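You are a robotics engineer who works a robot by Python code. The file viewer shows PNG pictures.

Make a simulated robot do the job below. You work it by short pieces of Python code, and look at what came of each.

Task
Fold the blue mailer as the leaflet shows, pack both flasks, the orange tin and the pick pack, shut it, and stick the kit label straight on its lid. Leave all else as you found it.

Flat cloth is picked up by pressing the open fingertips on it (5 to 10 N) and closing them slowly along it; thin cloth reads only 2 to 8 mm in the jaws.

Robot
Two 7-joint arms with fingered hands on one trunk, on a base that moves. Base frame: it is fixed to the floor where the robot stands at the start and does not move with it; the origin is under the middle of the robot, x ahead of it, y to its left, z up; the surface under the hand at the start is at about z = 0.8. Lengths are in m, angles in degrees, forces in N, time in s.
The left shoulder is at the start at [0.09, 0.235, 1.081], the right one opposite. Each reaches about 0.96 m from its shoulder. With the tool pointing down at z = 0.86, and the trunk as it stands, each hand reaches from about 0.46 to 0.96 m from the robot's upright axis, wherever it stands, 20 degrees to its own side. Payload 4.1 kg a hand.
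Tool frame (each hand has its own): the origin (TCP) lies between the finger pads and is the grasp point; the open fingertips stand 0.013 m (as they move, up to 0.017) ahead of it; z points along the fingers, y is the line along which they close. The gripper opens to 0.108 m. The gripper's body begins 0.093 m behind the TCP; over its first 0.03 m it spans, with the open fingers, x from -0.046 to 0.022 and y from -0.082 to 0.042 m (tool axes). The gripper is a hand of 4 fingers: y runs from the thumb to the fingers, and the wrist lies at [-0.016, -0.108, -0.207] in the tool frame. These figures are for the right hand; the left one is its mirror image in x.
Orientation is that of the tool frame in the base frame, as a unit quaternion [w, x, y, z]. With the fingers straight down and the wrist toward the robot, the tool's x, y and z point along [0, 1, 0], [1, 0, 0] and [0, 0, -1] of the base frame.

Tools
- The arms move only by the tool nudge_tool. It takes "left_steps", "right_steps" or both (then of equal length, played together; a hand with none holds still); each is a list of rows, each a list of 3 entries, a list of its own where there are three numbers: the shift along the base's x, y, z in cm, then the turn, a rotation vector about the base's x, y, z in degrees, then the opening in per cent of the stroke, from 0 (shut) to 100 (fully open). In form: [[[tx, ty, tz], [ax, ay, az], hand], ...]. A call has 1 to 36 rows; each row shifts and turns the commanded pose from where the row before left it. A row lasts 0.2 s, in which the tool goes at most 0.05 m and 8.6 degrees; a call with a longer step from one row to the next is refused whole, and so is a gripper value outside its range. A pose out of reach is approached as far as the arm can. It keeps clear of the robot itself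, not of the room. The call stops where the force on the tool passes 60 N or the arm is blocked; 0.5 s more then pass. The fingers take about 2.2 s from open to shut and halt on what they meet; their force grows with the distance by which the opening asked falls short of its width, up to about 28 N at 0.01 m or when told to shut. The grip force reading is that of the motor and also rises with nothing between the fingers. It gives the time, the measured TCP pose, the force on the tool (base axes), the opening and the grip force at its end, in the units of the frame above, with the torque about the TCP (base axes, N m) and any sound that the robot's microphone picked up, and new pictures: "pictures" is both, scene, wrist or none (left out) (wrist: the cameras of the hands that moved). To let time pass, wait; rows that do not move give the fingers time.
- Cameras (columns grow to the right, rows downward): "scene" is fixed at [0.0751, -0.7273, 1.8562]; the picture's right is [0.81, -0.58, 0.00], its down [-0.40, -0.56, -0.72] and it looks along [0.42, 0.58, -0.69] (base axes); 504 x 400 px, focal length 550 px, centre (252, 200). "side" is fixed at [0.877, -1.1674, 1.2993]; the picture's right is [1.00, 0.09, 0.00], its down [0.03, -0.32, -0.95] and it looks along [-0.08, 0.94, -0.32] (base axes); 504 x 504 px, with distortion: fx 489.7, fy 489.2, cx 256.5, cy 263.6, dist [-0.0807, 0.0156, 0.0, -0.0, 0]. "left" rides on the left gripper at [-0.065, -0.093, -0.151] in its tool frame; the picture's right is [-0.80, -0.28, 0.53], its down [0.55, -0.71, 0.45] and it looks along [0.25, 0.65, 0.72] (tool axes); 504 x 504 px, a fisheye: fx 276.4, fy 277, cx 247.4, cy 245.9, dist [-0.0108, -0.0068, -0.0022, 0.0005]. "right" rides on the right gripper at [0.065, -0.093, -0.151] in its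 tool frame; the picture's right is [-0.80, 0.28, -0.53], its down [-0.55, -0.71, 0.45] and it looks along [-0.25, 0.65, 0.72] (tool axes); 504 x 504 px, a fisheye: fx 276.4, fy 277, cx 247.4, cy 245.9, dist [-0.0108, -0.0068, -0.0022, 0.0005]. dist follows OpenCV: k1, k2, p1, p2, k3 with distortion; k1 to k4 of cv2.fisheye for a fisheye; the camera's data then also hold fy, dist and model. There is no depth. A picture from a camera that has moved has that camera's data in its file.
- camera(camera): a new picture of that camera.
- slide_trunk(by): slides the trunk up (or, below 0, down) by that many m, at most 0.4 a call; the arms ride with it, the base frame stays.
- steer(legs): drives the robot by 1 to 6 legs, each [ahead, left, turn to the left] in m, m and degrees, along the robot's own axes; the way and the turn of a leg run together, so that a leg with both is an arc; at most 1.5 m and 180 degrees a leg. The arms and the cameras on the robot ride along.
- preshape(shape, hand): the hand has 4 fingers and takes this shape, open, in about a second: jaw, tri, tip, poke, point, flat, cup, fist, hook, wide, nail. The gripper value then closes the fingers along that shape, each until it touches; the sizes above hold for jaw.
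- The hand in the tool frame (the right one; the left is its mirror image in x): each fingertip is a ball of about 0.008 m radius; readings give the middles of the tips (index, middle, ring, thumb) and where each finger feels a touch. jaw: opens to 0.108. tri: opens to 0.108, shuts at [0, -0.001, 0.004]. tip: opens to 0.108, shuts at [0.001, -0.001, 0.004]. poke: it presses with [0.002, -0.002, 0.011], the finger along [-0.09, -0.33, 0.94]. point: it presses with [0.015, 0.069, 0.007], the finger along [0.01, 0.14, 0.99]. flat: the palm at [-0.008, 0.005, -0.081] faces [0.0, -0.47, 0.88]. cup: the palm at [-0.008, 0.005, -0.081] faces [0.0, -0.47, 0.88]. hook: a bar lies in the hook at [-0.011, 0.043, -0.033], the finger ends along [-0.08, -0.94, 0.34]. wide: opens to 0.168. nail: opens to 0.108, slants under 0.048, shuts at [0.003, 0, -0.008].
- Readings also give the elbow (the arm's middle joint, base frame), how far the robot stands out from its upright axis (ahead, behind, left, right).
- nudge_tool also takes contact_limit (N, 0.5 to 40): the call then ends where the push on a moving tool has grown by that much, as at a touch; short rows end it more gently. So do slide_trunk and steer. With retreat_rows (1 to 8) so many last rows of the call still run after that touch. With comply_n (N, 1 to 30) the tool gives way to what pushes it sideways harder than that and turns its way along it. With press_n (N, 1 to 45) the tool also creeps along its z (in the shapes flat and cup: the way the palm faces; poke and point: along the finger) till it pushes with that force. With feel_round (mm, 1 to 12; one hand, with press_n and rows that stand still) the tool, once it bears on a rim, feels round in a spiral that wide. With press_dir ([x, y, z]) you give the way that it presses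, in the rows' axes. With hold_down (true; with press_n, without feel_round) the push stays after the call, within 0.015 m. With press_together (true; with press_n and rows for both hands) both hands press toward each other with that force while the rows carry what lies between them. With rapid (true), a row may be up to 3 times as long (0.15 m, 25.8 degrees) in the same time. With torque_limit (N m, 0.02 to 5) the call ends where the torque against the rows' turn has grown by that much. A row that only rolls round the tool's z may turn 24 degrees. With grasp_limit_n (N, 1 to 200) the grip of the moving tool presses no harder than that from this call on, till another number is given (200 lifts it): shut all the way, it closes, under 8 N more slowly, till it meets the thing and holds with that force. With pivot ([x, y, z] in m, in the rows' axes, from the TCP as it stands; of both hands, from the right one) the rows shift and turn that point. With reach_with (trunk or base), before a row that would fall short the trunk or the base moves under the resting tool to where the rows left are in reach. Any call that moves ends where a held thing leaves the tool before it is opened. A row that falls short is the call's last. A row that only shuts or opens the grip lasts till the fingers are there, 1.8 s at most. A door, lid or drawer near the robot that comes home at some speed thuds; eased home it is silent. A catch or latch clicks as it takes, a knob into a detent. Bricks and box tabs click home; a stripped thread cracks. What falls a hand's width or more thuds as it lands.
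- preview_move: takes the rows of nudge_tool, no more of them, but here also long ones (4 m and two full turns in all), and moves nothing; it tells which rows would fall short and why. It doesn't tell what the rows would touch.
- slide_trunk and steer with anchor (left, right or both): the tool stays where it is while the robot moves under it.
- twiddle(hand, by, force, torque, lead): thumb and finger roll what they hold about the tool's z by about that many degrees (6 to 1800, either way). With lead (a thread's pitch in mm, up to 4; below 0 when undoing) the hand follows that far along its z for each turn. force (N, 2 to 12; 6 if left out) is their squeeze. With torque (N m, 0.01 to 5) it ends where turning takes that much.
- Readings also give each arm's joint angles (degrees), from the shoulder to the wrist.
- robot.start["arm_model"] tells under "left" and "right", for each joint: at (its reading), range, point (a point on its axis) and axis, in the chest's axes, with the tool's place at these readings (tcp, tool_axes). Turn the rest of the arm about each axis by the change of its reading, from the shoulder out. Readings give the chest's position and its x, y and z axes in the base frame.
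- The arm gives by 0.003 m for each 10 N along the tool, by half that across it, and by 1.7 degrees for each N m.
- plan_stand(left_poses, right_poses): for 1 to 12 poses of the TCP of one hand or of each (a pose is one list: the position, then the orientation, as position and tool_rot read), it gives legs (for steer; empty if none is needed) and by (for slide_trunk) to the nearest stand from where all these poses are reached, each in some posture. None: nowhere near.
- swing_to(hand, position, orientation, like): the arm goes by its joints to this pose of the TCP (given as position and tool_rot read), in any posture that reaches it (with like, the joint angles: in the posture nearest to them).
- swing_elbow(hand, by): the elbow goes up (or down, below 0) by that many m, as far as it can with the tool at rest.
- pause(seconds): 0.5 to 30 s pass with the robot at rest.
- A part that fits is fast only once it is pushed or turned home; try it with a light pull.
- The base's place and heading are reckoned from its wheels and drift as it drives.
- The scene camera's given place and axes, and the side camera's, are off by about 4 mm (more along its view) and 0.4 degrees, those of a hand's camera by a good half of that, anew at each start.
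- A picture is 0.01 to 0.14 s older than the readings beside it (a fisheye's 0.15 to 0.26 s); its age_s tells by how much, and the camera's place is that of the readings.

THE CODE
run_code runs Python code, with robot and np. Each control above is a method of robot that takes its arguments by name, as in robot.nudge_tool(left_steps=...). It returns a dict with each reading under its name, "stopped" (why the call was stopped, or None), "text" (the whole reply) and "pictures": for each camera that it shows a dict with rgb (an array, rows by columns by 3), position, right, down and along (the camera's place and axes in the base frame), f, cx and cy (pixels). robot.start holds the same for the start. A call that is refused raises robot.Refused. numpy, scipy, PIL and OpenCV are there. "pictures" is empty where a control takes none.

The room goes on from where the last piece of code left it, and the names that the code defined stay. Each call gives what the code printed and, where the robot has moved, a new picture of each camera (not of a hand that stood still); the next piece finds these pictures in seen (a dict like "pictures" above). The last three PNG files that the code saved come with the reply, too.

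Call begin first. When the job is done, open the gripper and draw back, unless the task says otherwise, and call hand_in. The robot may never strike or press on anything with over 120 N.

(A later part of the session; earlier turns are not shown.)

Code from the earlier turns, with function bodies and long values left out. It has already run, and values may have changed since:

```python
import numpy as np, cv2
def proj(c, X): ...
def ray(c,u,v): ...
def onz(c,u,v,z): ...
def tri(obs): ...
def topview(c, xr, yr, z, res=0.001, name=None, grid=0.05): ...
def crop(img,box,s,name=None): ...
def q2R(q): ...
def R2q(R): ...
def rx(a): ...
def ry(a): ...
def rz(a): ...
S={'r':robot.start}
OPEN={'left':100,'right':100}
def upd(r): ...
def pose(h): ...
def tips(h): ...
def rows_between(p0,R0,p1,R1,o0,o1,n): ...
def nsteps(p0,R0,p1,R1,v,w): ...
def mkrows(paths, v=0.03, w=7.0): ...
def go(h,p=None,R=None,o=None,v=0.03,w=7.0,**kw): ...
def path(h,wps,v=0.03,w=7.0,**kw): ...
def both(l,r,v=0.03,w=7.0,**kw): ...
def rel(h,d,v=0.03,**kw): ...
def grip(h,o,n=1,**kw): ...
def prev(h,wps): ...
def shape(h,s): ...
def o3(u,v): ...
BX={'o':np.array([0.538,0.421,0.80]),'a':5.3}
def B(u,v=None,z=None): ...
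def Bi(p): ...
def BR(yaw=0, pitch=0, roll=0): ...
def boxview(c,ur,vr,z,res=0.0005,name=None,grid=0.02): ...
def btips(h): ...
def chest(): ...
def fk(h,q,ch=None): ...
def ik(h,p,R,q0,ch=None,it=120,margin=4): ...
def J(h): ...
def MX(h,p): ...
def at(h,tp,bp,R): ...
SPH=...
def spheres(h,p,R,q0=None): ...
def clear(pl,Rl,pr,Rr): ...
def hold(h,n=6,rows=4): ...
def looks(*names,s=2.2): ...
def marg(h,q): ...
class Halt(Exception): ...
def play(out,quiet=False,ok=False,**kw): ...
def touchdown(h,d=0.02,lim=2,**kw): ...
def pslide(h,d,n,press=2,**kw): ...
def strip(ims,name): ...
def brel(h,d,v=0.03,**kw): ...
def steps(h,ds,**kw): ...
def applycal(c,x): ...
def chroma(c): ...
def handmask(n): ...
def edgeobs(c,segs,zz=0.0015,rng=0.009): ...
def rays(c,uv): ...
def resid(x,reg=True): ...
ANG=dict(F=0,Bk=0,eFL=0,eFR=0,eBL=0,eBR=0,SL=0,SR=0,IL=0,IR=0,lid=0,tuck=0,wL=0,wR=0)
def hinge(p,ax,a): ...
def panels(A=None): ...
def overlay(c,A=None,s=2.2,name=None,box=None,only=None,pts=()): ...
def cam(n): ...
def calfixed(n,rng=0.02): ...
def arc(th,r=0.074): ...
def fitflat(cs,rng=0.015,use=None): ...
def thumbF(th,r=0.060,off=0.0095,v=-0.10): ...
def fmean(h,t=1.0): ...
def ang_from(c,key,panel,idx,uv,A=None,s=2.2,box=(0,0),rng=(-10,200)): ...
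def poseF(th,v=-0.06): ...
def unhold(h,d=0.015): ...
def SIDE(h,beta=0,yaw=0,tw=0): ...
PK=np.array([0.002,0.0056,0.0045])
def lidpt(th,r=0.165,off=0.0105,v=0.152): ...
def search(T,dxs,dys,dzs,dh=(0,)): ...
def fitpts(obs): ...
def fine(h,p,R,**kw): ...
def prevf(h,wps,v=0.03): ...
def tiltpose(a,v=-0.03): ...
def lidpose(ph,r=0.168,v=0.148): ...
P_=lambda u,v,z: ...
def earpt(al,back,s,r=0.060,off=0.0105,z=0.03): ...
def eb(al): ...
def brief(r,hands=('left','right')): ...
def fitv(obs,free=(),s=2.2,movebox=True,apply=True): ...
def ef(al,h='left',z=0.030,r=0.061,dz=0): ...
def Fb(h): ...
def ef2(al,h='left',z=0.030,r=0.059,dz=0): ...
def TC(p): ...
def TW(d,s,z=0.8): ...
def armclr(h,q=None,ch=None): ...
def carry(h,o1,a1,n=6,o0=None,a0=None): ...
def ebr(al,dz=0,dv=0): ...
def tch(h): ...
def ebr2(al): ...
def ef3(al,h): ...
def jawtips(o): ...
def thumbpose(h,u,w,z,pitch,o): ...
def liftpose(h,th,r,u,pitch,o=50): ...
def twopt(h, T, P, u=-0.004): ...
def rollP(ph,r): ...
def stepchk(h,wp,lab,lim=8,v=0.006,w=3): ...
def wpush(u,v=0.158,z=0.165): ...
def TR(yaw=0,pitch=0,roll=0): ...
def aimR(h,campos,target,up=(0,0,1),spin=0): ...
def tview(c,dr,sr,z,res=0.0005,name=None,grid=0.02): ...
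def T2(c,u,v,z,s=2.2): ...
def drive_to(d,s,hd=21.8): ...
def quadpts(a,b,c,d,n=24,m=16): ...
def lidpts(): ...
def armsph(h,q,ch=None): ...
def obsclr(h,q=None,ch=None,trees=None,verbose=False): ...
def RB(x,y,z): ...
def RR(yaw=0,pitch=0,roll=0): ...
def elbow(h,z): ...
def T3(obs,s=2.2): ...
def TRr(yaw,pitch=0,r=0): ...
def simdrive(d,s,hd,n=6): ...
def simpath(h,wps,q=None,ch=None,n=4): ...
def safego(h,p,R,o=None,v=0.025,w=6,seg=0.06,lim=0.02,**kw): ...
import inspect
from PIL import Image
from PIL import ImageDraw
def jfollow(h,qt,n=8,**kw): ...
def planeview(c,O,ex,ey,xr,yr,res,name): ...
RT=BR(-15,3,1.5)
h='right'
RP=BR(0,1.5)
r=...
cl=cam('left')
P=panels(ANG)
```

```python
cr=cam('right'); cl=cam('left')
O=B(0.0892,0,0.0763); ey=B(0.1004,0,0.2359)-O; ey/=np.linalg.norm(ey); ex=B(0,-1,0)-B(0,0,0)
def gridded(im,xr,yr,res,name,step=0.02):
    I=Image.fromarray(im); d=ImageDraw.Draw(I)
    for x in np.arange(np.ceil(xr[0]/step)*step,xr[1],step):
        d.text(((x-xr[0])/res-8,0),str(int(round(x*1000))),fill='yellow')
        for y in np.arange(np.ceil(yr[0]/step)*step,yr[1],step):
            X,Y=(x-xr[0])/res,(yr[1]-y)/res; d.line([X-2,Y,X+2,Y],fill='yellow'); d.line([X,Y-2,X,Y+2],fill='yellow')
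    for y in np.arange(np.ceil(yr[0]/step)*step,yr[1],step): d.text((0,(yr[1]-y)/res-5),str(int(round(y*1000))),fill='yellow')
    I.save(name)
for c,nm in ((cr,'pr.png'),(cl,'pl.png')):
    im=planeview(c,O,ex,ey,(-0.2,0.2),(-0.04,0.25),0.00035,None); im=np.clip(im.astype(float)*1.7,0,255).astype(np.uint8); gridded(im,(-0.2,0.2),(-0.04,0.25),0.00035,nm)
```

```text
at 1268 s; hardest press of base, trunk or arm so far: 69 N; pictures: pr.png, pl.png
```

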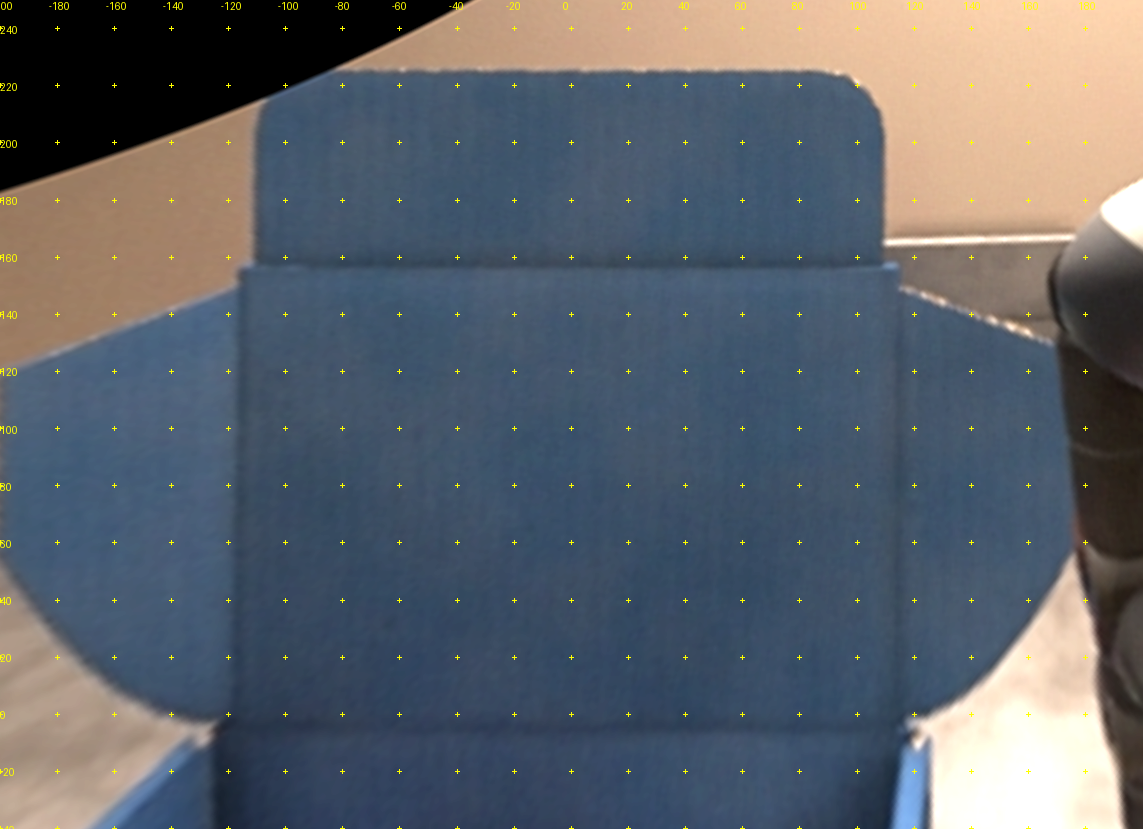

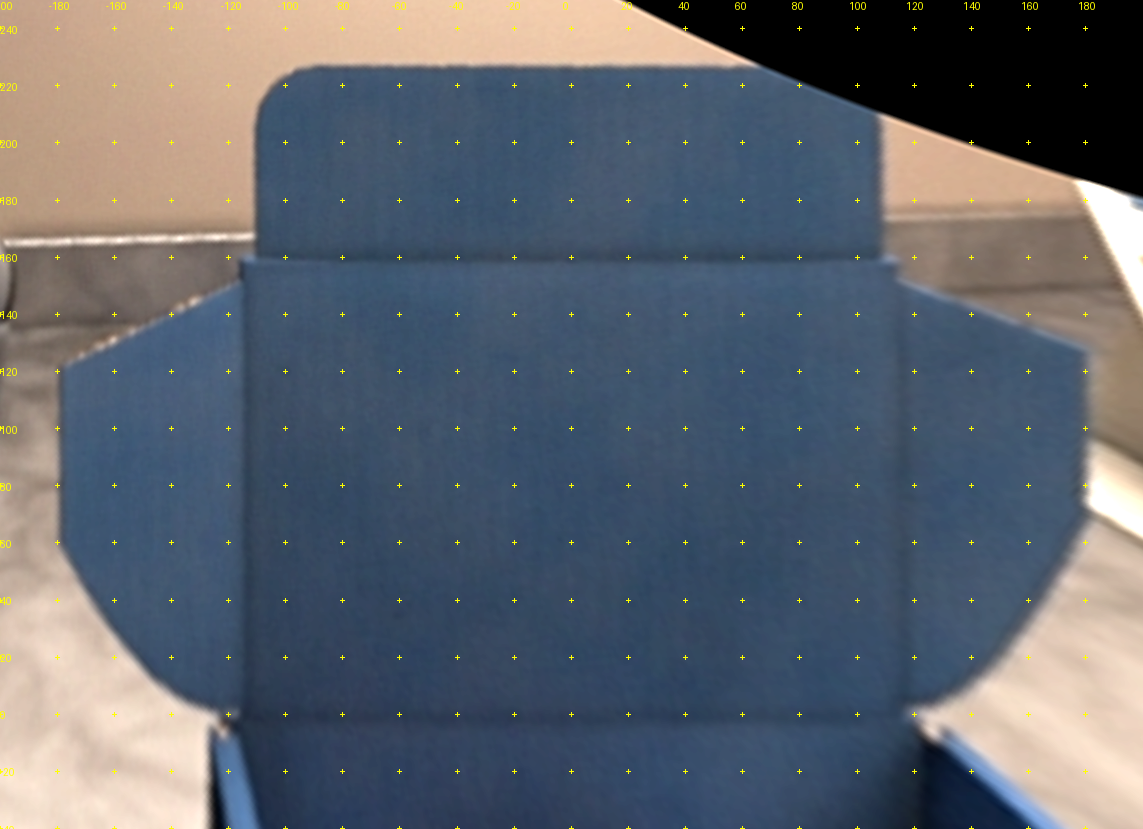

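```python
def PKh(h):
    return np.array(S['r'][h+'_fingertips'][0])
def wingpt(side,th,r=0.048,a=0.075,off=0.0095):
    sg=1 if side=='L' else -1
    P=panels(ANG); h0=Bi(P['lid'][0]); h1=Bi(P['lid'][1]); e=(h1-h0)/np.linalg.norm(h1-h0)
    n=np.array([e[2],0,-e[0]])  # outward normal of lid
    H=np.array([h0[0],sg*0.114,h0[2]])+a*e; t=np.radians(th); ev=np.array([0,sg,0.])
    ew=np.cos(t)*ev-np.sin(t)*n; no=np.cos(t)*n+np.sin(t)*ev
    return H+r*ew+off*no
def tipgo(h,bp,R): return B(*bp)-R@PKh(h)
upd(robot.pause(seconds=0.5)); print(PKh('left'),PKh('right'))
RH=BR(-25,12); pH=tipgo('left',(0.05,0.006,0.036),RH)
qH,e=ik('left',pH,RH,J('left')); print(np.round(qH),e,obsclr('left',qH),armclr('left',qH))
for beta,yaw in ((35,0),(45,0),(45,-15),(45,-30),(55,-15)):
    RS=SIDE('right',beta,yaw,0); q=J('right'); out=[]
    for th in (-15,30,70,115):
        p=tipgo('right',wingpt('R',th),RS); q,e=ik('right',p,RS,q); out.append((np.round(q).astype(int).tolist(),round(e,3),obsclr('right',q)['disp'],round(armclr('right',q),2),round(clear(pH,RH,p,RS),3)))
    print(beta,yaw,np.round(rz(-BX['a'])@RS[:,2],2),out[0],out[-1])
```

```text
[-0.003  -0.0001  0.003 ] [0.0021 0.0001 0.002 ]
[ 58.  30. -77.  91.  19. -48.  64.] 2.3555708240737655e-06 {'leaf': 0.453, 'lid': -0.009, 'disp': 0.292, 'wall': 0.476} 0.16392353884723238
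gap 0.435 (np.int64(4), np.int64(8)) ik err 0.0000 0.2283 [ 58.  30. -77.  91.  19. -48.  64.] [   8.    7. -116.   23.   90.   50.   47.]
gap 0.446 (np.int64(4), np.int64(8)) ik err 0.0000 0.2363 [ 58.  30. -77.  91.  19. -48.  64.] [   7.    8. -118.   25.   90.   55.   46.]
gap 0.452 (np.int64(4), np.int64(8)) ik err 0.0000 0.2320 [ 58.  30. -77.  91.  19. -48.  64.] [   6.    6. -118.   24.   90.   55.   44.]
gap 0.450 (np.int64(4), np.int64(8)) ik err 0.0000 0.2324 [ 58.  30. -77.  91.  19. -48.  64.] [   3.    0. -118.   14.   87.   54.   48.]
35 0 [-0.    0.82 -0.57] ([8, 7, -116, 23, 90, 50, 47], np.float64(0.228), 0.363, np.float64(0.32), np.float64(0.435)) ([5, 4, -115, 23, 90, 51, 42], np.float64(0.221), 0.391, np.float64(0.37), np.float64(0.45))
gap 0.428 (np.int64(4), np.int64(8)) ik err 0.0000 0.2125 [ 58.  30. -77.  91.  19. -48.  64.] [   9.    6. -110.   23.   90.   44.   37.]
gap 0.441 (np.int64(4), np.int64(8)) ik err 0.0000 0.2148 [ 58.  30. -77.  91.  19. -48.  64.] [   7.    7. -112.   24.   90.   48.   36.]
gap 0.450 (np.int64(4), np.int64(8)) ik err 0.0000 0.2022 [ 58.  30. -77.  91.  19. -48.  64.] [   5.    5. -110.   23.   90.   46.   34.]
gap 0.442 (np.int64(4), np.int64(8)) ik err 0.0000 0.2160 [ 58.  30. -77.  91.  19. -48.  64.] [   4.   -1. -112.   14.   87.   48.   38.]
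45 0 [-0.    0.71 -0.71] ([9, 6, -110, 23, 90, 44, 37], np.float64(0.212), 0.359, np.float64(0.31), np.float64(0.428)) ([5, 3, -108, 23, 90, 45, 31], np.float64(0.206), 0.389, np.float64(0.36), np.float64(0.442))
gap 0.436 (np.int64(4), np.int64(8)) ik err 0.0000 0.2186 [ 58.  30. -77.  91.  19. -48.  64.] [  6.   6. -97.  24.  90.  46.  34.]
gap 0.452 (np.int64(4), np.int64(8)) ik err 0.0000 0.2137 [ 58.  30. -77.  91.  19. -48.  64.] [  4.   6. -98.  24.  90.  48.  34.]
gap 0.455 (np.int64(4), np.int64(8)) ik err 0.0000 0.2014 [ 58.  30. -77.  91.  19. -48.  64.] [  1.  -0. -99.  13.  87.  48.  39.]
gap 0.453 (np.int64(4), np.int64(8)) ik err 0.0000 0.2162 [ 58.  30. -77.  91.  19. -48.  64.] [  2.   3. -96.  25.  90.  49.  29.]
45 -15 [ 0.18  0.68 -0.71] ([6, 6, -97, 24, 90, 46, 34], np.float64(0.219), 0.368, np.float64(0.33), np.float64(0.436)) ([2, 3, -96, 24, 90, 48, 30], np.float64(0.214), 0.399, np.float64(0.38), np.float64(0.453))
gap 0.445 (np.int64(4), np.int64(8)) ik err 0.0000 0.2128 [ 58.  30. -77.  91.  19. -48.  64.] [  3.   5. -83.  23.  90.  47.  31.]
gap 0.449 (np.int64(4), np.int64(8)) ik err 0.0000 0.1993 [ 58.  30. -77.  91.  19. -48.  64.] [  1.  -0. -85.  13.  88.  48.  38.]
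gap 0.527 (np.int64(4), np.int64(9)) ik err 0.0000 0.2446 [ 58.  30. -77.  91.  19. -48.  64.] [-12.   8. -52.  32. -80. -26. 168.]
gap 0.520 (np.int64(4), np.int64(9)) ik err 0.0000 0.2436 [ 58.  30. -77.  91.  19. -48.  64.] [-12.   6. -54.  32. -80. -27. 168.]
45 -30 [ 0.35  0.61 -0.71] ([3, 5, -83, 23, 90, 47, 31], np.float64(0.213), 0.384, np.float64(0.35), np.float64(0.445)) ([-1, 1, -83, 23, 90, 50, 28], np.float64(0.21), 0.415, np.float64(0.4), np.float64(0.52))
gap 0.430 (np.int64(4), np.int64(8)) ik err 0.0000 0.1989 [ 58.  30. -77.  91.  19. -48.  64.] [  6.   5. -88.  23.  90.  40.  21.]
gap 0.437 (np.int64(4), np.int64(8)) ik err 0.0000 0.1963 [ 58.  30. -77.  91.  19. -48.  64.] [  4.   1. -92.  14.  87.  43.  29.]
gap 0.453 (np.int64(4), np.int64(8)) ik err 0.0000 0.1935 [ 58.  30. -77.  91.  19. -48.  64.] [  2.   4. -89.  24.  90.  43.  20.]
gap 0.513 (np.int64(4), np.int64(8)) ik err 0.0000 0.2099 [ 58.  30. -77.  91.  19. -48.  64.] [ -9.   6. -56.  25. -93. -25. 168.]
55 -15 [ 0.15  0.55 -0.82] ([6, 5, -88, 23, 90, 40, 21], np.float64(0.199), 0.367, np.float64(0.32), np.float64(0.43)) ([2, 2, -87, 23, 90, 42, 17], np.float64(0.194), 0.4, np.float64(0.37), np.float64(0.513))
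at 1268 s; hardest press of base, trunk or arm so far: 69 N; pictures: scene, side
```

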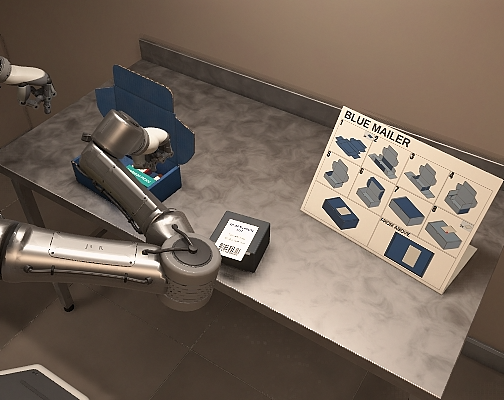

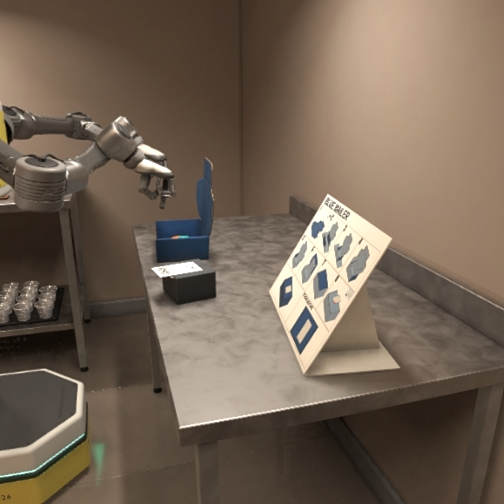

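```python
print(panels(ANG)['lid'][0])
def wingpt(side,th,r=0.048,a=0.075,off=0.0095):
    sg=1 if side=='L' else -1
    P=panels(ANG); h0=np.array(P['lid'][0]); h1=np.array(P['lid'][1]); e=(h1-h0)/np.linalg.norm(h1-h0)
    n=np.array([e[2],0,-e[0]])
    H=np.array([h0[0],sg*0.114,h0[2]])+a*e; t=np.radians(th); ev=np.array([0,sg,0.])
    ew=np.cos(t)*ev-np.sin(t)*n; no=np.cos(t)*n+np.sin(t)*ev
    return H+r*ew+off*no
print(wingpt('R',0),wingpt('R',90))
import io,contextlib
def gap(*a):
    with contextlib.redirect_stdout(io.StringIO()): return float(clear(*a))
for beta,yaw in ((35,0),(45,0),(45,-15),(45,-30),(55,-15)):
    RS=SIDE('right',beta,yaw,0); q=J('right'); out=[]
    for th in (-15,30,70,115):
        p=tipgo('right',wingpt('R',th),RS); q,e=ik('right',p,RS,q); out.append((np.round(q).astype(int).tolist(),round(float(e),3),obsclr('right',q)['disp'],round(float(armclr('right',q)),2),round(gap(pH,RH,p,RS),3)))
    print(beta,yaw,np.round(rz(-BX['a'])@RS[:,2],2),out[0],out[-1])
print(np.round(SPH*1000).astype(int).tolist())
```

```text
[0.0892128  0.114      0.07628531]
[ 0.1039214  -0.162       0.15043992] [ 0.04656147 -0.1235      0.15445092]
35 0 [-0.    0.82 -0.57] ([39, 51, -38, 92, 74, -33, 55], 0.0, 0.096, 0.2, 0.148) ([32, 49, -37, 108, 51, -37, 75], 0.0, 0.11, 0.19, 0.086)
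45 0 [-0.    0.71 -0.71] ([41, 51, -39, 95, 63, -41, 61], 0.0, 0.117, 0.22, 0.148) ([35, 49, -39, 110, 46, -47, 77], 0.0, 0.134, 0.22, 0.086)
45 -15 [ 0.18  0.68 -0.71] ([36, 46, -36, 101, 36, -48, 86], 0.0, 0.115, 0.21, 0.147) ([31, 43, -37, 114, 25, -58, 95], 0.0, 0.131, 0.21, 0.085)
45 -30 [ 0.35  0.61 -0.71] ([33, 41, -35, 104, 18, -60, 103], 0.0, 0.112, 0.2, 0.145) ([30, 37, -39, 116, 9, -71, 109], 0.0, 0.135, 0.2, 0.084)
55 -15 [ 0.15  0.55 -0.82] ([41, 47, -40, 101, 36, -58, 85], 0.0, 0.13, 0.23, 0.146) ([37, 44, -42, 114, 27, -67, 94], 0.0, 0.148, 0.23, 0.084)
[[-16, -108, -207, 60], [-16, -75, -163, 47], [-13, -30, -128, 40], [-13, 12, -100, 38], [65, -93, -151, 28], [0, -50, -85, 20], [-12, 25, -60, 34], [0, 0, -10, 15]]
at 1268 s; hardest press of base, trunk or arm so far: 69 N; pictures: none, as the robot has not moved
```

```python
h='left'; RH=BR(-25,15)
safego(h,tipgo(h,(0.0,0.03,0.16),RH),RH,v=0.03,lim=0.0)
r=go(h,tipgo(h,(0.035,0.007,0.085),RH),RH,v=0.012,contact_limit=2,ok=True,quiet=True); print(r['stopped'],btips(h)[0],Fb(h),tch(h))
r=go(h,tipgo(h,(0.048,0.006,0.046),RH),RH,v=0.006,contact_limit=2,ok=True,quiet=True); print(r['stopped'],btips(h)[0],Fb(h),tch(h))
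cr=cam('right'); overlay(cr,ANG,name='or.png')
```

```text
left [0.1372 0.057  0.9631] {'leaf': 0.528, 'lid': 0.056, 'disp': 0.344, 'wall': 0.529, 'table': 0.275} [62, 42, -73, 114, 24, -60, 68] 1.115
None [35.6  4.1 85.6] [ 0.03864617 -0.22024185 -0.6       ] None
None [44.6  7.1 44.8] [-0.40183754 -0.29753419  0.9       ] None
at 1278 s; hardest press of base, trunk or arm so far: 69 N; pictures: scene, left, side, or.png
```

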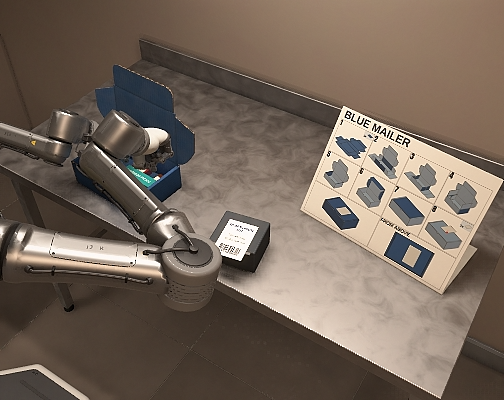

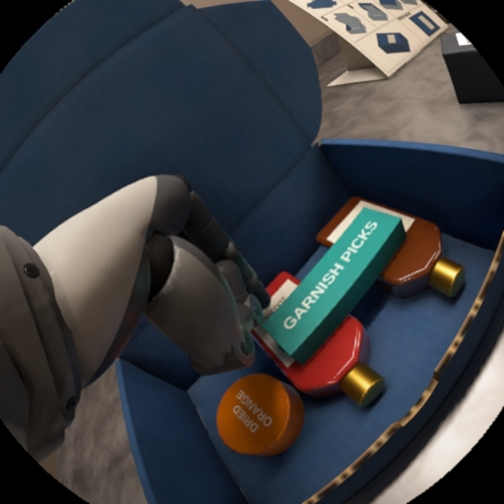

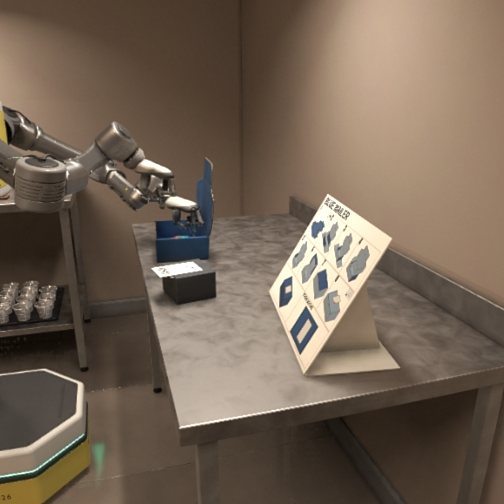

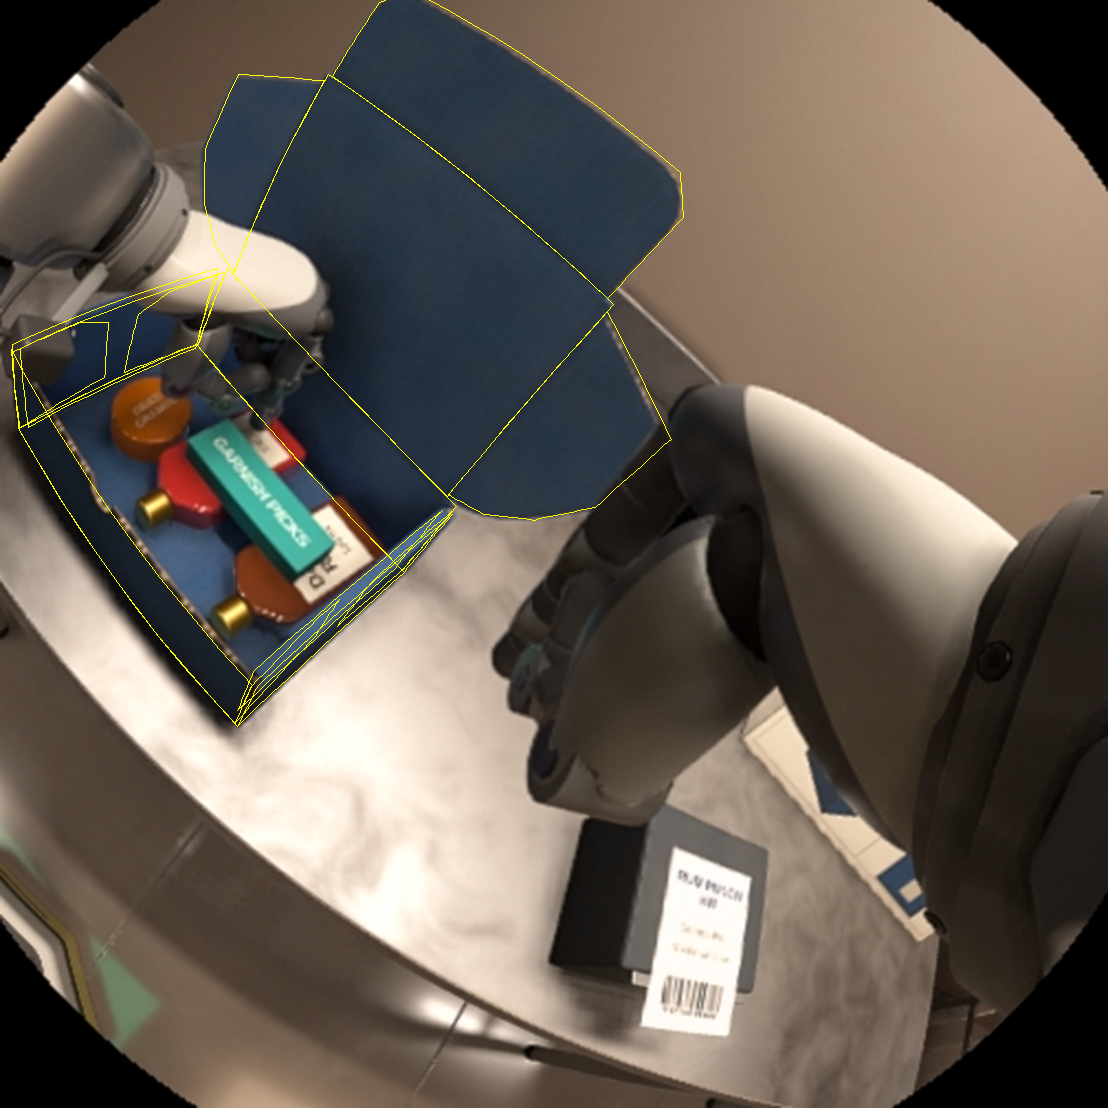

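```python
r=go(h,tipgo(h,(0.051,0.006,0.043),RH),RH,v=0.003,contact_limit=2,ok=True,quiet=True); print(r['stopped'],btips(h)[0],Fb(h))
touchdown(h,0.012,2); print(btips(h)[0],Fb(h),tch(h))
def holdd(h,n=14,rows=6):
    r=upd(robot.nudge_tool(**{h+'_steps':[[[0,0,0],[0,0,0],OPEN[h]]]*rows},press_n=n,press_dir=[0,0,-1],hold_down=True)); brief(r); return r
holdd(h,14,8); print(btips(h)[0])
g='right'; RS=SIDE(g,30,0,0)
safego(g,tipgo(g,(0.03,-0.23,0.19),RS),RS,v=0.03,lim=0.0)
safego(g,tipgo(g,(0.125,-0.215,0.165),RS),RS,v=0.025,lim=0.0)
cr=cam('right'); overlay(cr,ANG,name='or.png')
```

```text
t=1279.5 | l box=[53.6, 9.1, 46.9] F=[0.0, 0.0, 0.9] op=0.0004 g=0.0
    hardest press of base, trunk or arm so far: 69 N
    stops so far: 1
    stopped in row 3 (left hand): the force on the tool changed by as much as was asked
stopped in row 3 (left hand): the force on the tool changed by as much as was asked; the commanded pose now lies on the row's line, as far along as the tool got [52.9  6.2 44. ] [0.  0.  0.9]
t=1281.3 | l box=[51.6, 10.5, 37.7] F=[-1.3, -0.6, 0.9] op=0.0004 g=0.1
    left_touch: [[-0.0049, 0.0027, 0.0116], [0.0157, 0.0423, -0.0293], -, -]
    hardest press of base, trunk or arm so far: 69 N
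    stops so far: 1
    stopped in row 6 (left hand): the force on the tool changed by as much as was asked
[50.9  7.5 34.8] [-1.33998475 -0.64377082  0.9       ] [[-0.0049, 0.0027, 0.0116], [0.0157, 0.0423, -0.0293], None, None]
t=1283.5 | l box=[51.6, 10.2, 37.7] F=[-2.6, 0.4, 13.3] op=0.0004 g=0.2 | r box=[-59.8, -188.0, 198.8] F=[-0.2, -0.1, -0.1] op=0.0000 g=0.1
    left_mean force: [-1.51, 0.46, 12.9]
    left_still pressing with: 14
    left_touch: [[-0.0055, 0.0039, 0.0128], -, -, -]
    right_mean force: [-0.05, -0.23, 0.01]
    hardest press of base, trunk or arm so far: 69 N
    stops so far: 1
[52.6  7.9 35.2]
right [ 0.1379 -0.2107  0.9876] {'leaf': 0.258, 'lid': 0.082, 'disp': 0.094, 'wall': 0.522, 'table': 0.226} [25, 66, -29, 110, 84, -28, 55] 1.0901
right [ 0.2352 -0.2044  0.9643] {'leaf': 0.181, 'lid': 0.038, 'disp': 0.098, 'wall': 0.425, 'table': 0.201} [37, 54, -31, 87, 94, -35, 38] 1.0632
at 1290 s; hardest press of base, trunk or arm so far: 69 N; pictures: scene, right, left, side, or.png
```

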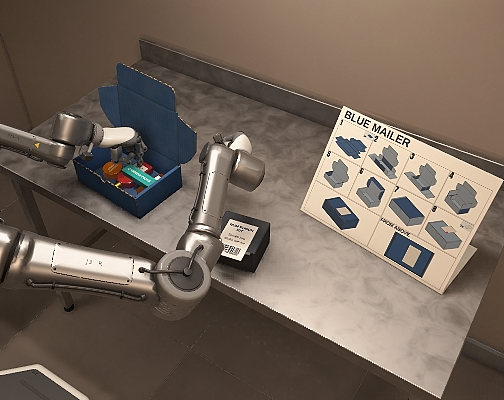

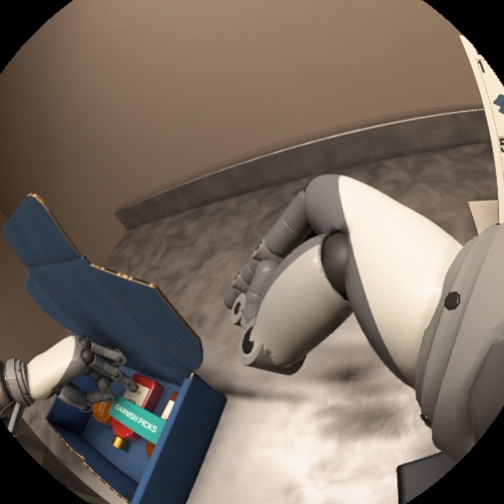

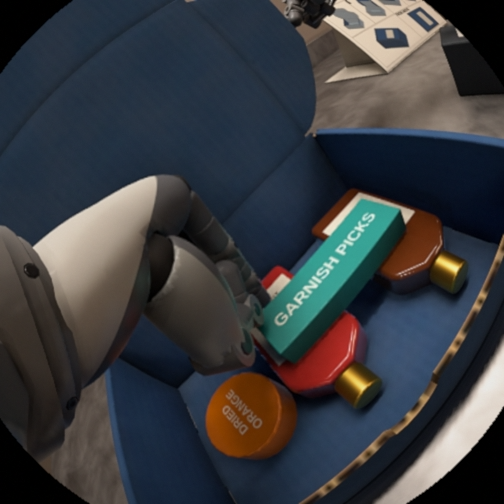

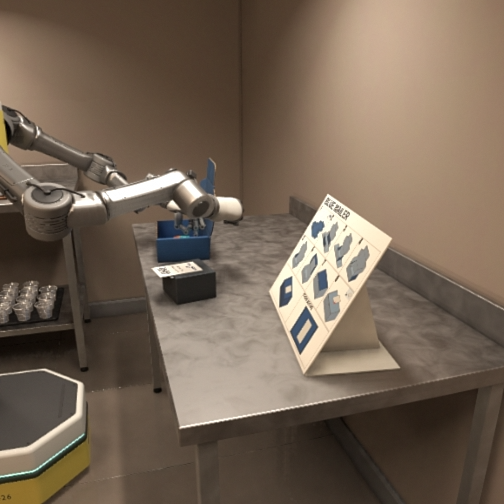

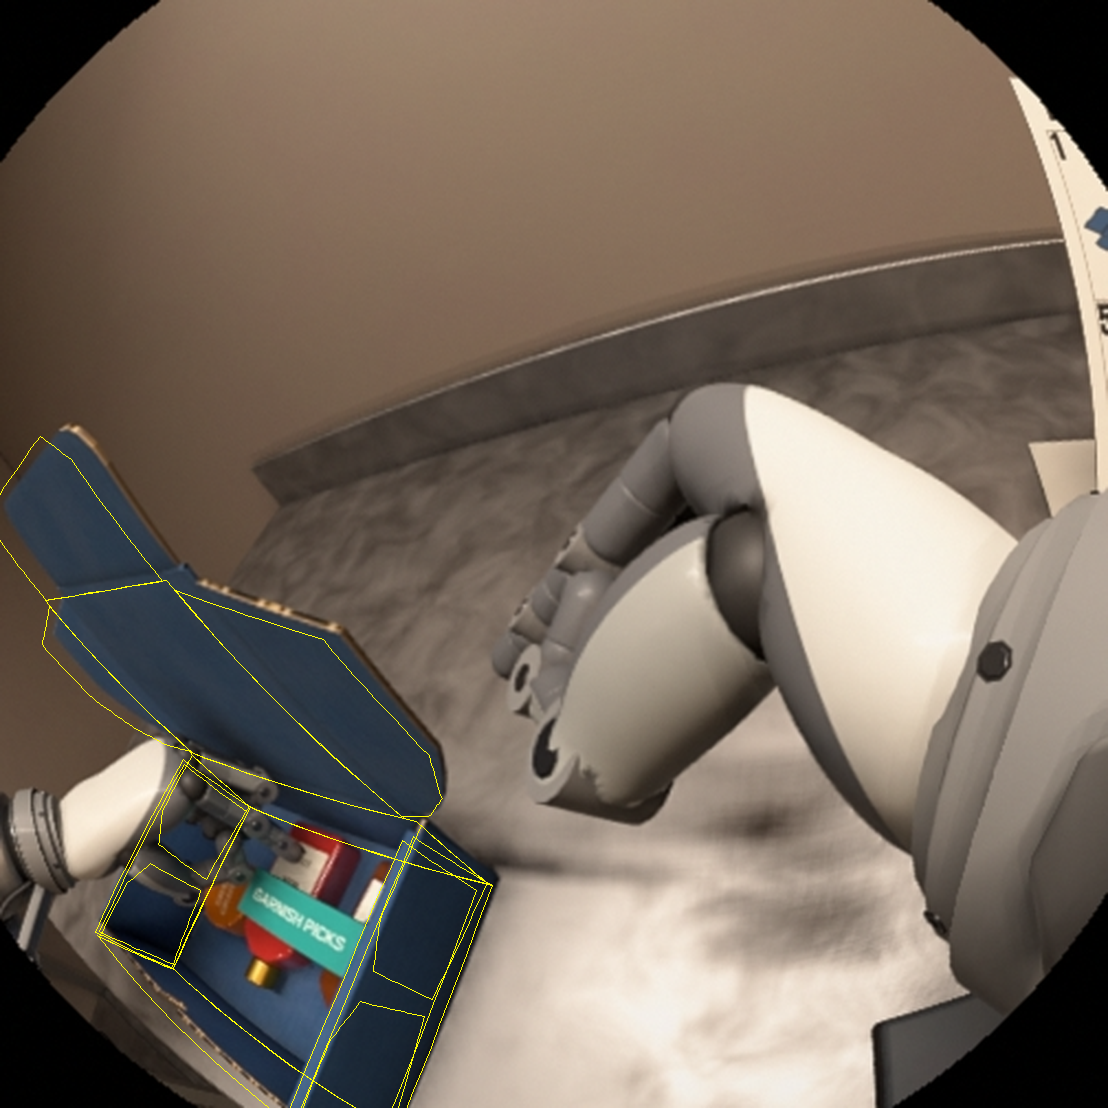

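```python
cl=cam('left')
fitv([(cr,188,568,'lid',2),(cr,337,626,'wR',4),(cr,498,877,'SR',3),(cr,422,822,'SR',2),(cr,98,930,'SL',1),(cl,685,284,'SR',2)],free=('lid',))
overlay(cr,ANG,name='or.png'); overlay(cl,ANG,name='ol.png')
print(np.round(wingpt('R',0,0.05,0.08)*1000,1), btips('left')[0])
```

```text
res [[-11, 0], [-1, -5], [0, -3], [0, 1], [1, -1], [6, 0]]
move [ 6.7 -0.4  0.6] {'lid': np.float64(2.6)}
{'o': array([0.48195283, 0.40604867, 0.8       ]), 'a': np.float64(17.258175983566062)}
[ 103.4 -164.   155.6] [47.3  7.  33.1]
at 1290 s; hardest press of base, trunk or arm so far: 69 N; pictures: or.png, ol.png
```

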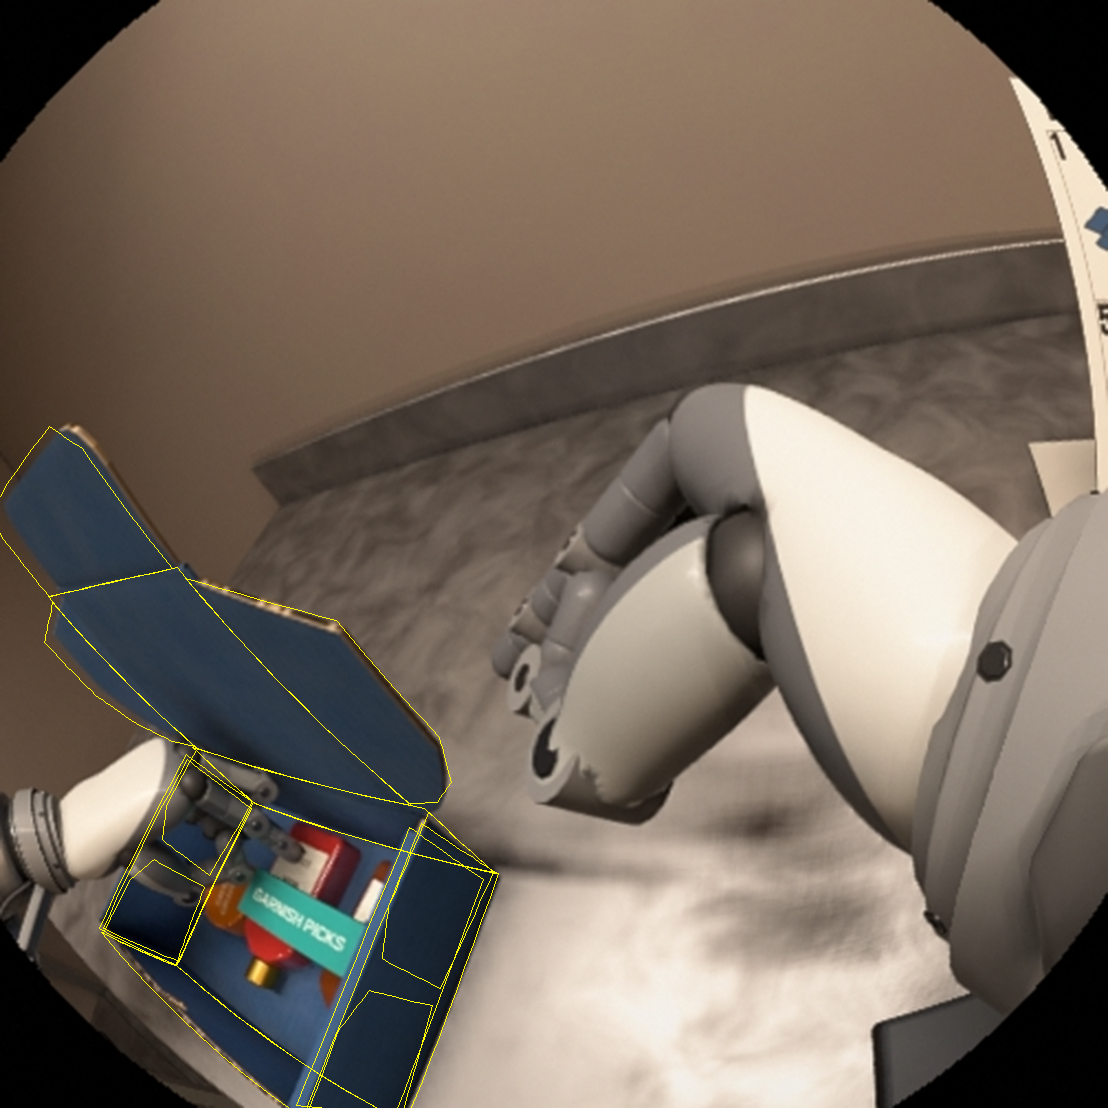

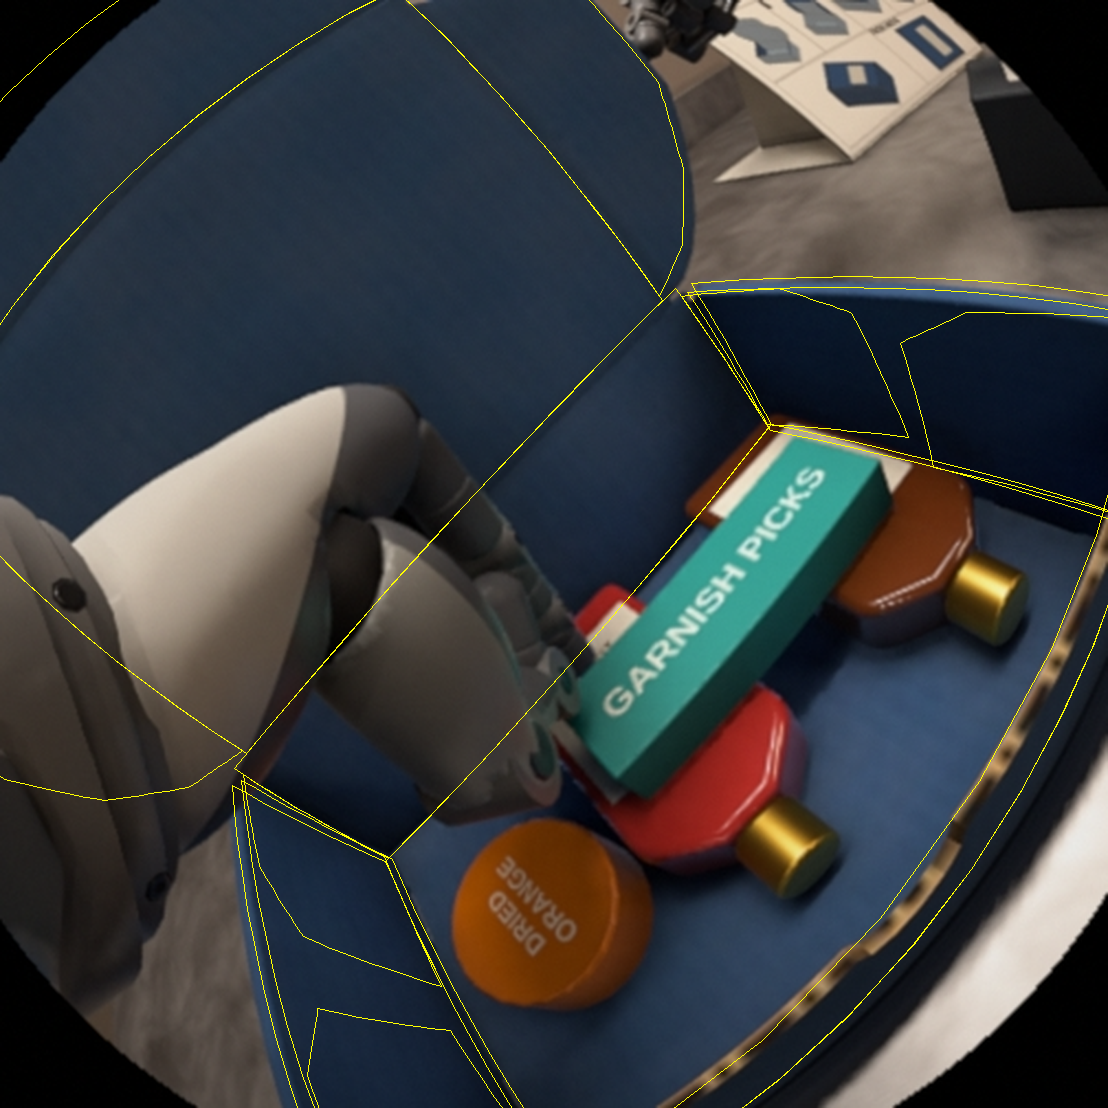

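```python
BX['o']=B(-0.0025,0,0); ANG['lid']=0.5
def sweep(g,side,RS,ths,r=0.05,a=0.08,v=0.008,lim=9):
    o='left' if g=='right' else 'right'
    for th in ths:
        go(g,tipgo(g,wingpt(side,th,r,a),RS),RS,v=v,quiet=True)
        print(th,btips(g)[0],np.round(Fb(g),1),tch(g),'| hold',np.round(Fb(o),1),tch(o))
        if np.linalg.norm(Fb(g))>lim: raise Halt('force')
r=go(g,tipgo(g,(0.124,-0.165,0.156),RS),RS,v=0.01,contact_limit=2,ok=True,quiet=True); print(r['stopped'],btips(g)[0],Fb(g))
if r['stopped'] is None: sweep(g,'R',RS,[0,15,30,45,60])
cr=cam('right'); A=dict(ANG); A['wR']=60; overlay(cr,A,name='or.png')
```

```text
None [ 125.5 -165.1  157.4] [-0.66198993 -0.10848657 -0.6       ]
0 [ 108.  -163.5  155.3] [-0.  -0.1 -0.7] None | hold [-1.9  0.8 14.2] [[-0.0045, 0.0041, 0.0121], None, None, None]
15 [  92.3 -163.9  155.9] [ 1.6 -0.2 -0.2] [[0.0026, -0.0054, 0.0034], None, None, None] | hold [ 0.9 -0.9 12.8] [[-0.0045, 0.003, 0.012], None, None, None]
30 [  81.9 -161.7  155.9] [ 2.1 -1.2 -0.2] [[0.0035, -0.0038, 0.005], None, None, None] | hold [ 1.6 -0.7 13.8] [[-0.006, 0.0022, 0.0109], [0.0159, 0.0427, -0.03], None, None]
45 [  69.  -157.7  158.2] [ 2.4 -2.7 -1.1] [[0.0029, -0.0036, 0.0065], None, None, None] | hold [ 0.  -1.6 14.6] [[-0.0083, -0.0027, 0.0107], [0.0163, 0.0421, -0.0306], None, None]
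60 [  53.  -146.6  161.8] [ 2.9 -2.6 -2.4] [[0.0039, -0.0047, 0.0063], None, None, None] | hold [-5.8 -1.1 15.5] [[-0.0071, -0.0073, 0.008], [0.0158, 0.0439, -0.0314], None, None]
at 1298 s; hardest press of base, trunk or arm so far: 69 N; pictures: scene, right, side, or.png
```

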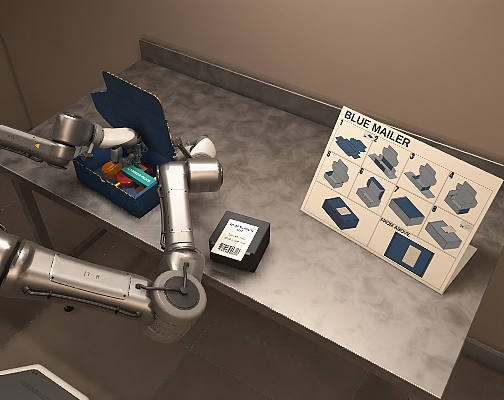

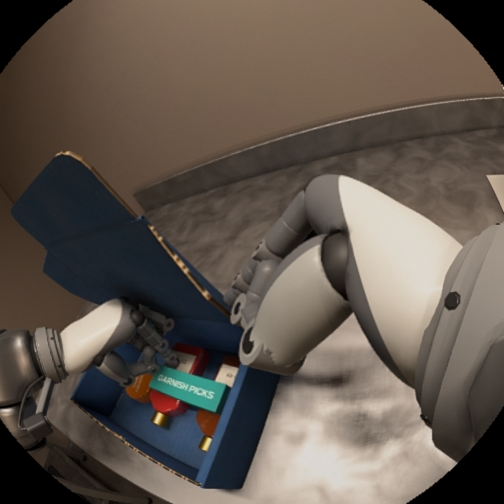

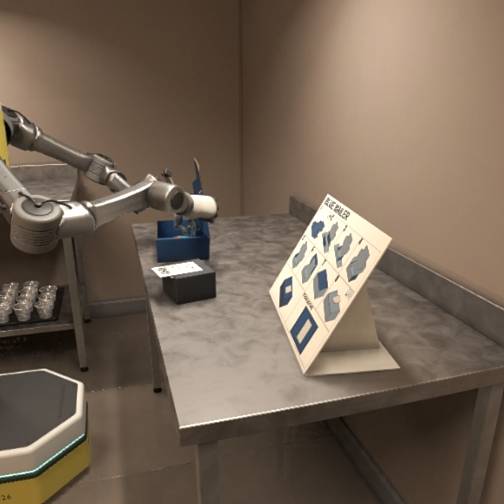

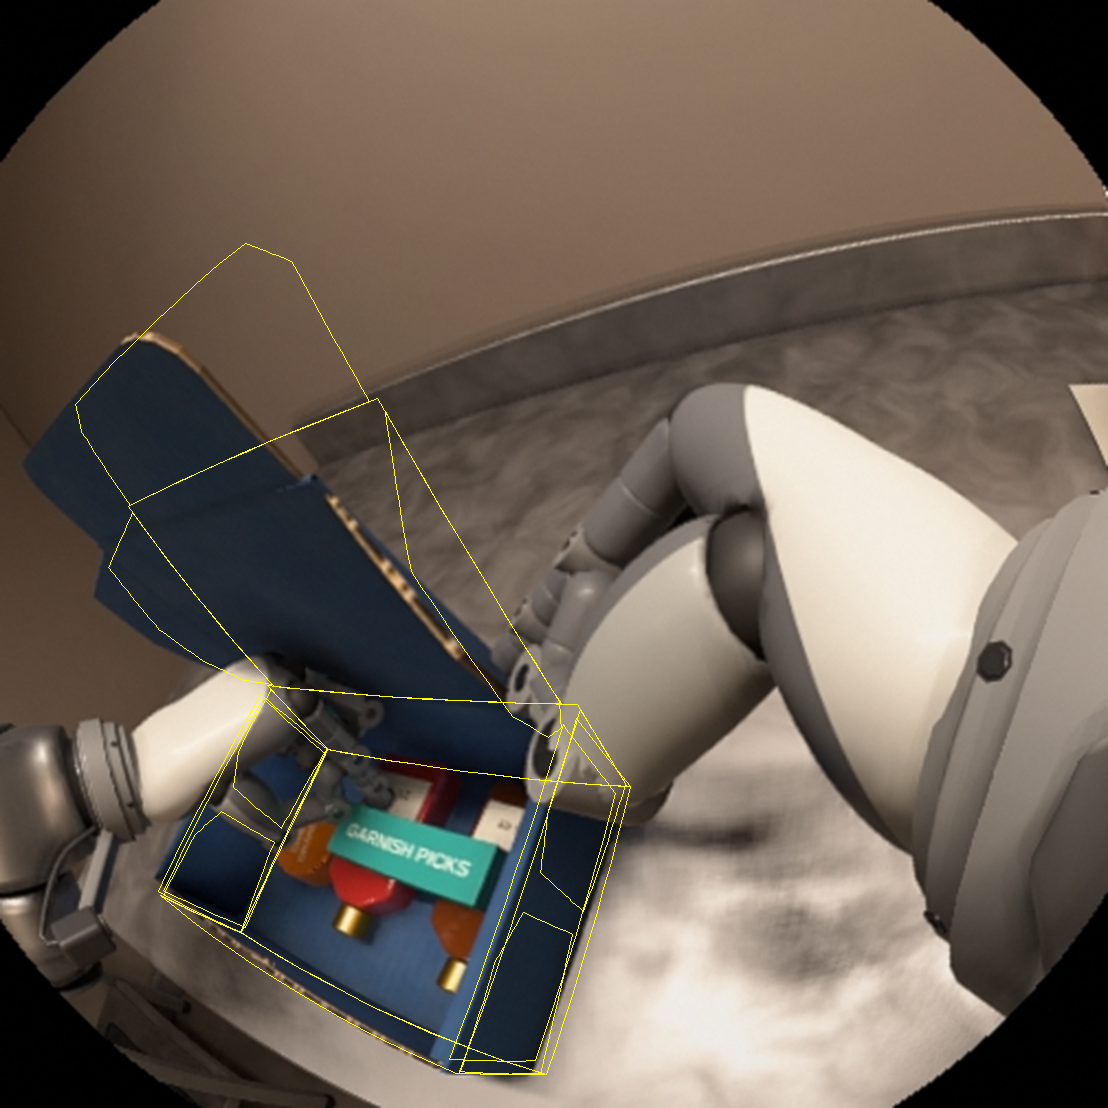

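```python
cl=cam('left')
ANG['wR']=45; ANG['lid']=14
fitv([(cr,315,477,'lid',2),(cr,457,655,'wR',4),(cr,440,1064,'SR',1),(cr,157,880,'SL',1),(cr,535,1075,'SR',0),(cr,95,594,'wL',4)],free=('lid','wR'))
overlay(cr,ANG,name='or.png'); overlay(cl,ANG,name='ol.png')
print(btips('left')[0],btips('right')[0],S['r']['left_fingertips'])
```

```text
res [[-1, -1], [0, 0], [3, 4], [1, -1], [-3, -3], [0, 1]]
move [ 1.6  5.4 -2. ] {'lid': np.float64(14.0), 'wR': np.float64(38.4)}
{'o': array([0.481121  , 0.41067957, 0.8       ]), 'a': np.float64(15.226282199660822)}
[34.6  4.8 35.3] [  55.2 -149.4  161.8] [[-0.0044, -0.0087, -0.0015], [0.009, -0.0032, -0.0495], [0.0267, -0.007, -0.0593], [-0.006, -0.0055, -0.0439]]
at 1298 s; hardest press of base, trunk or arm so far: 69 N; pictures: or.png, ol.png
```

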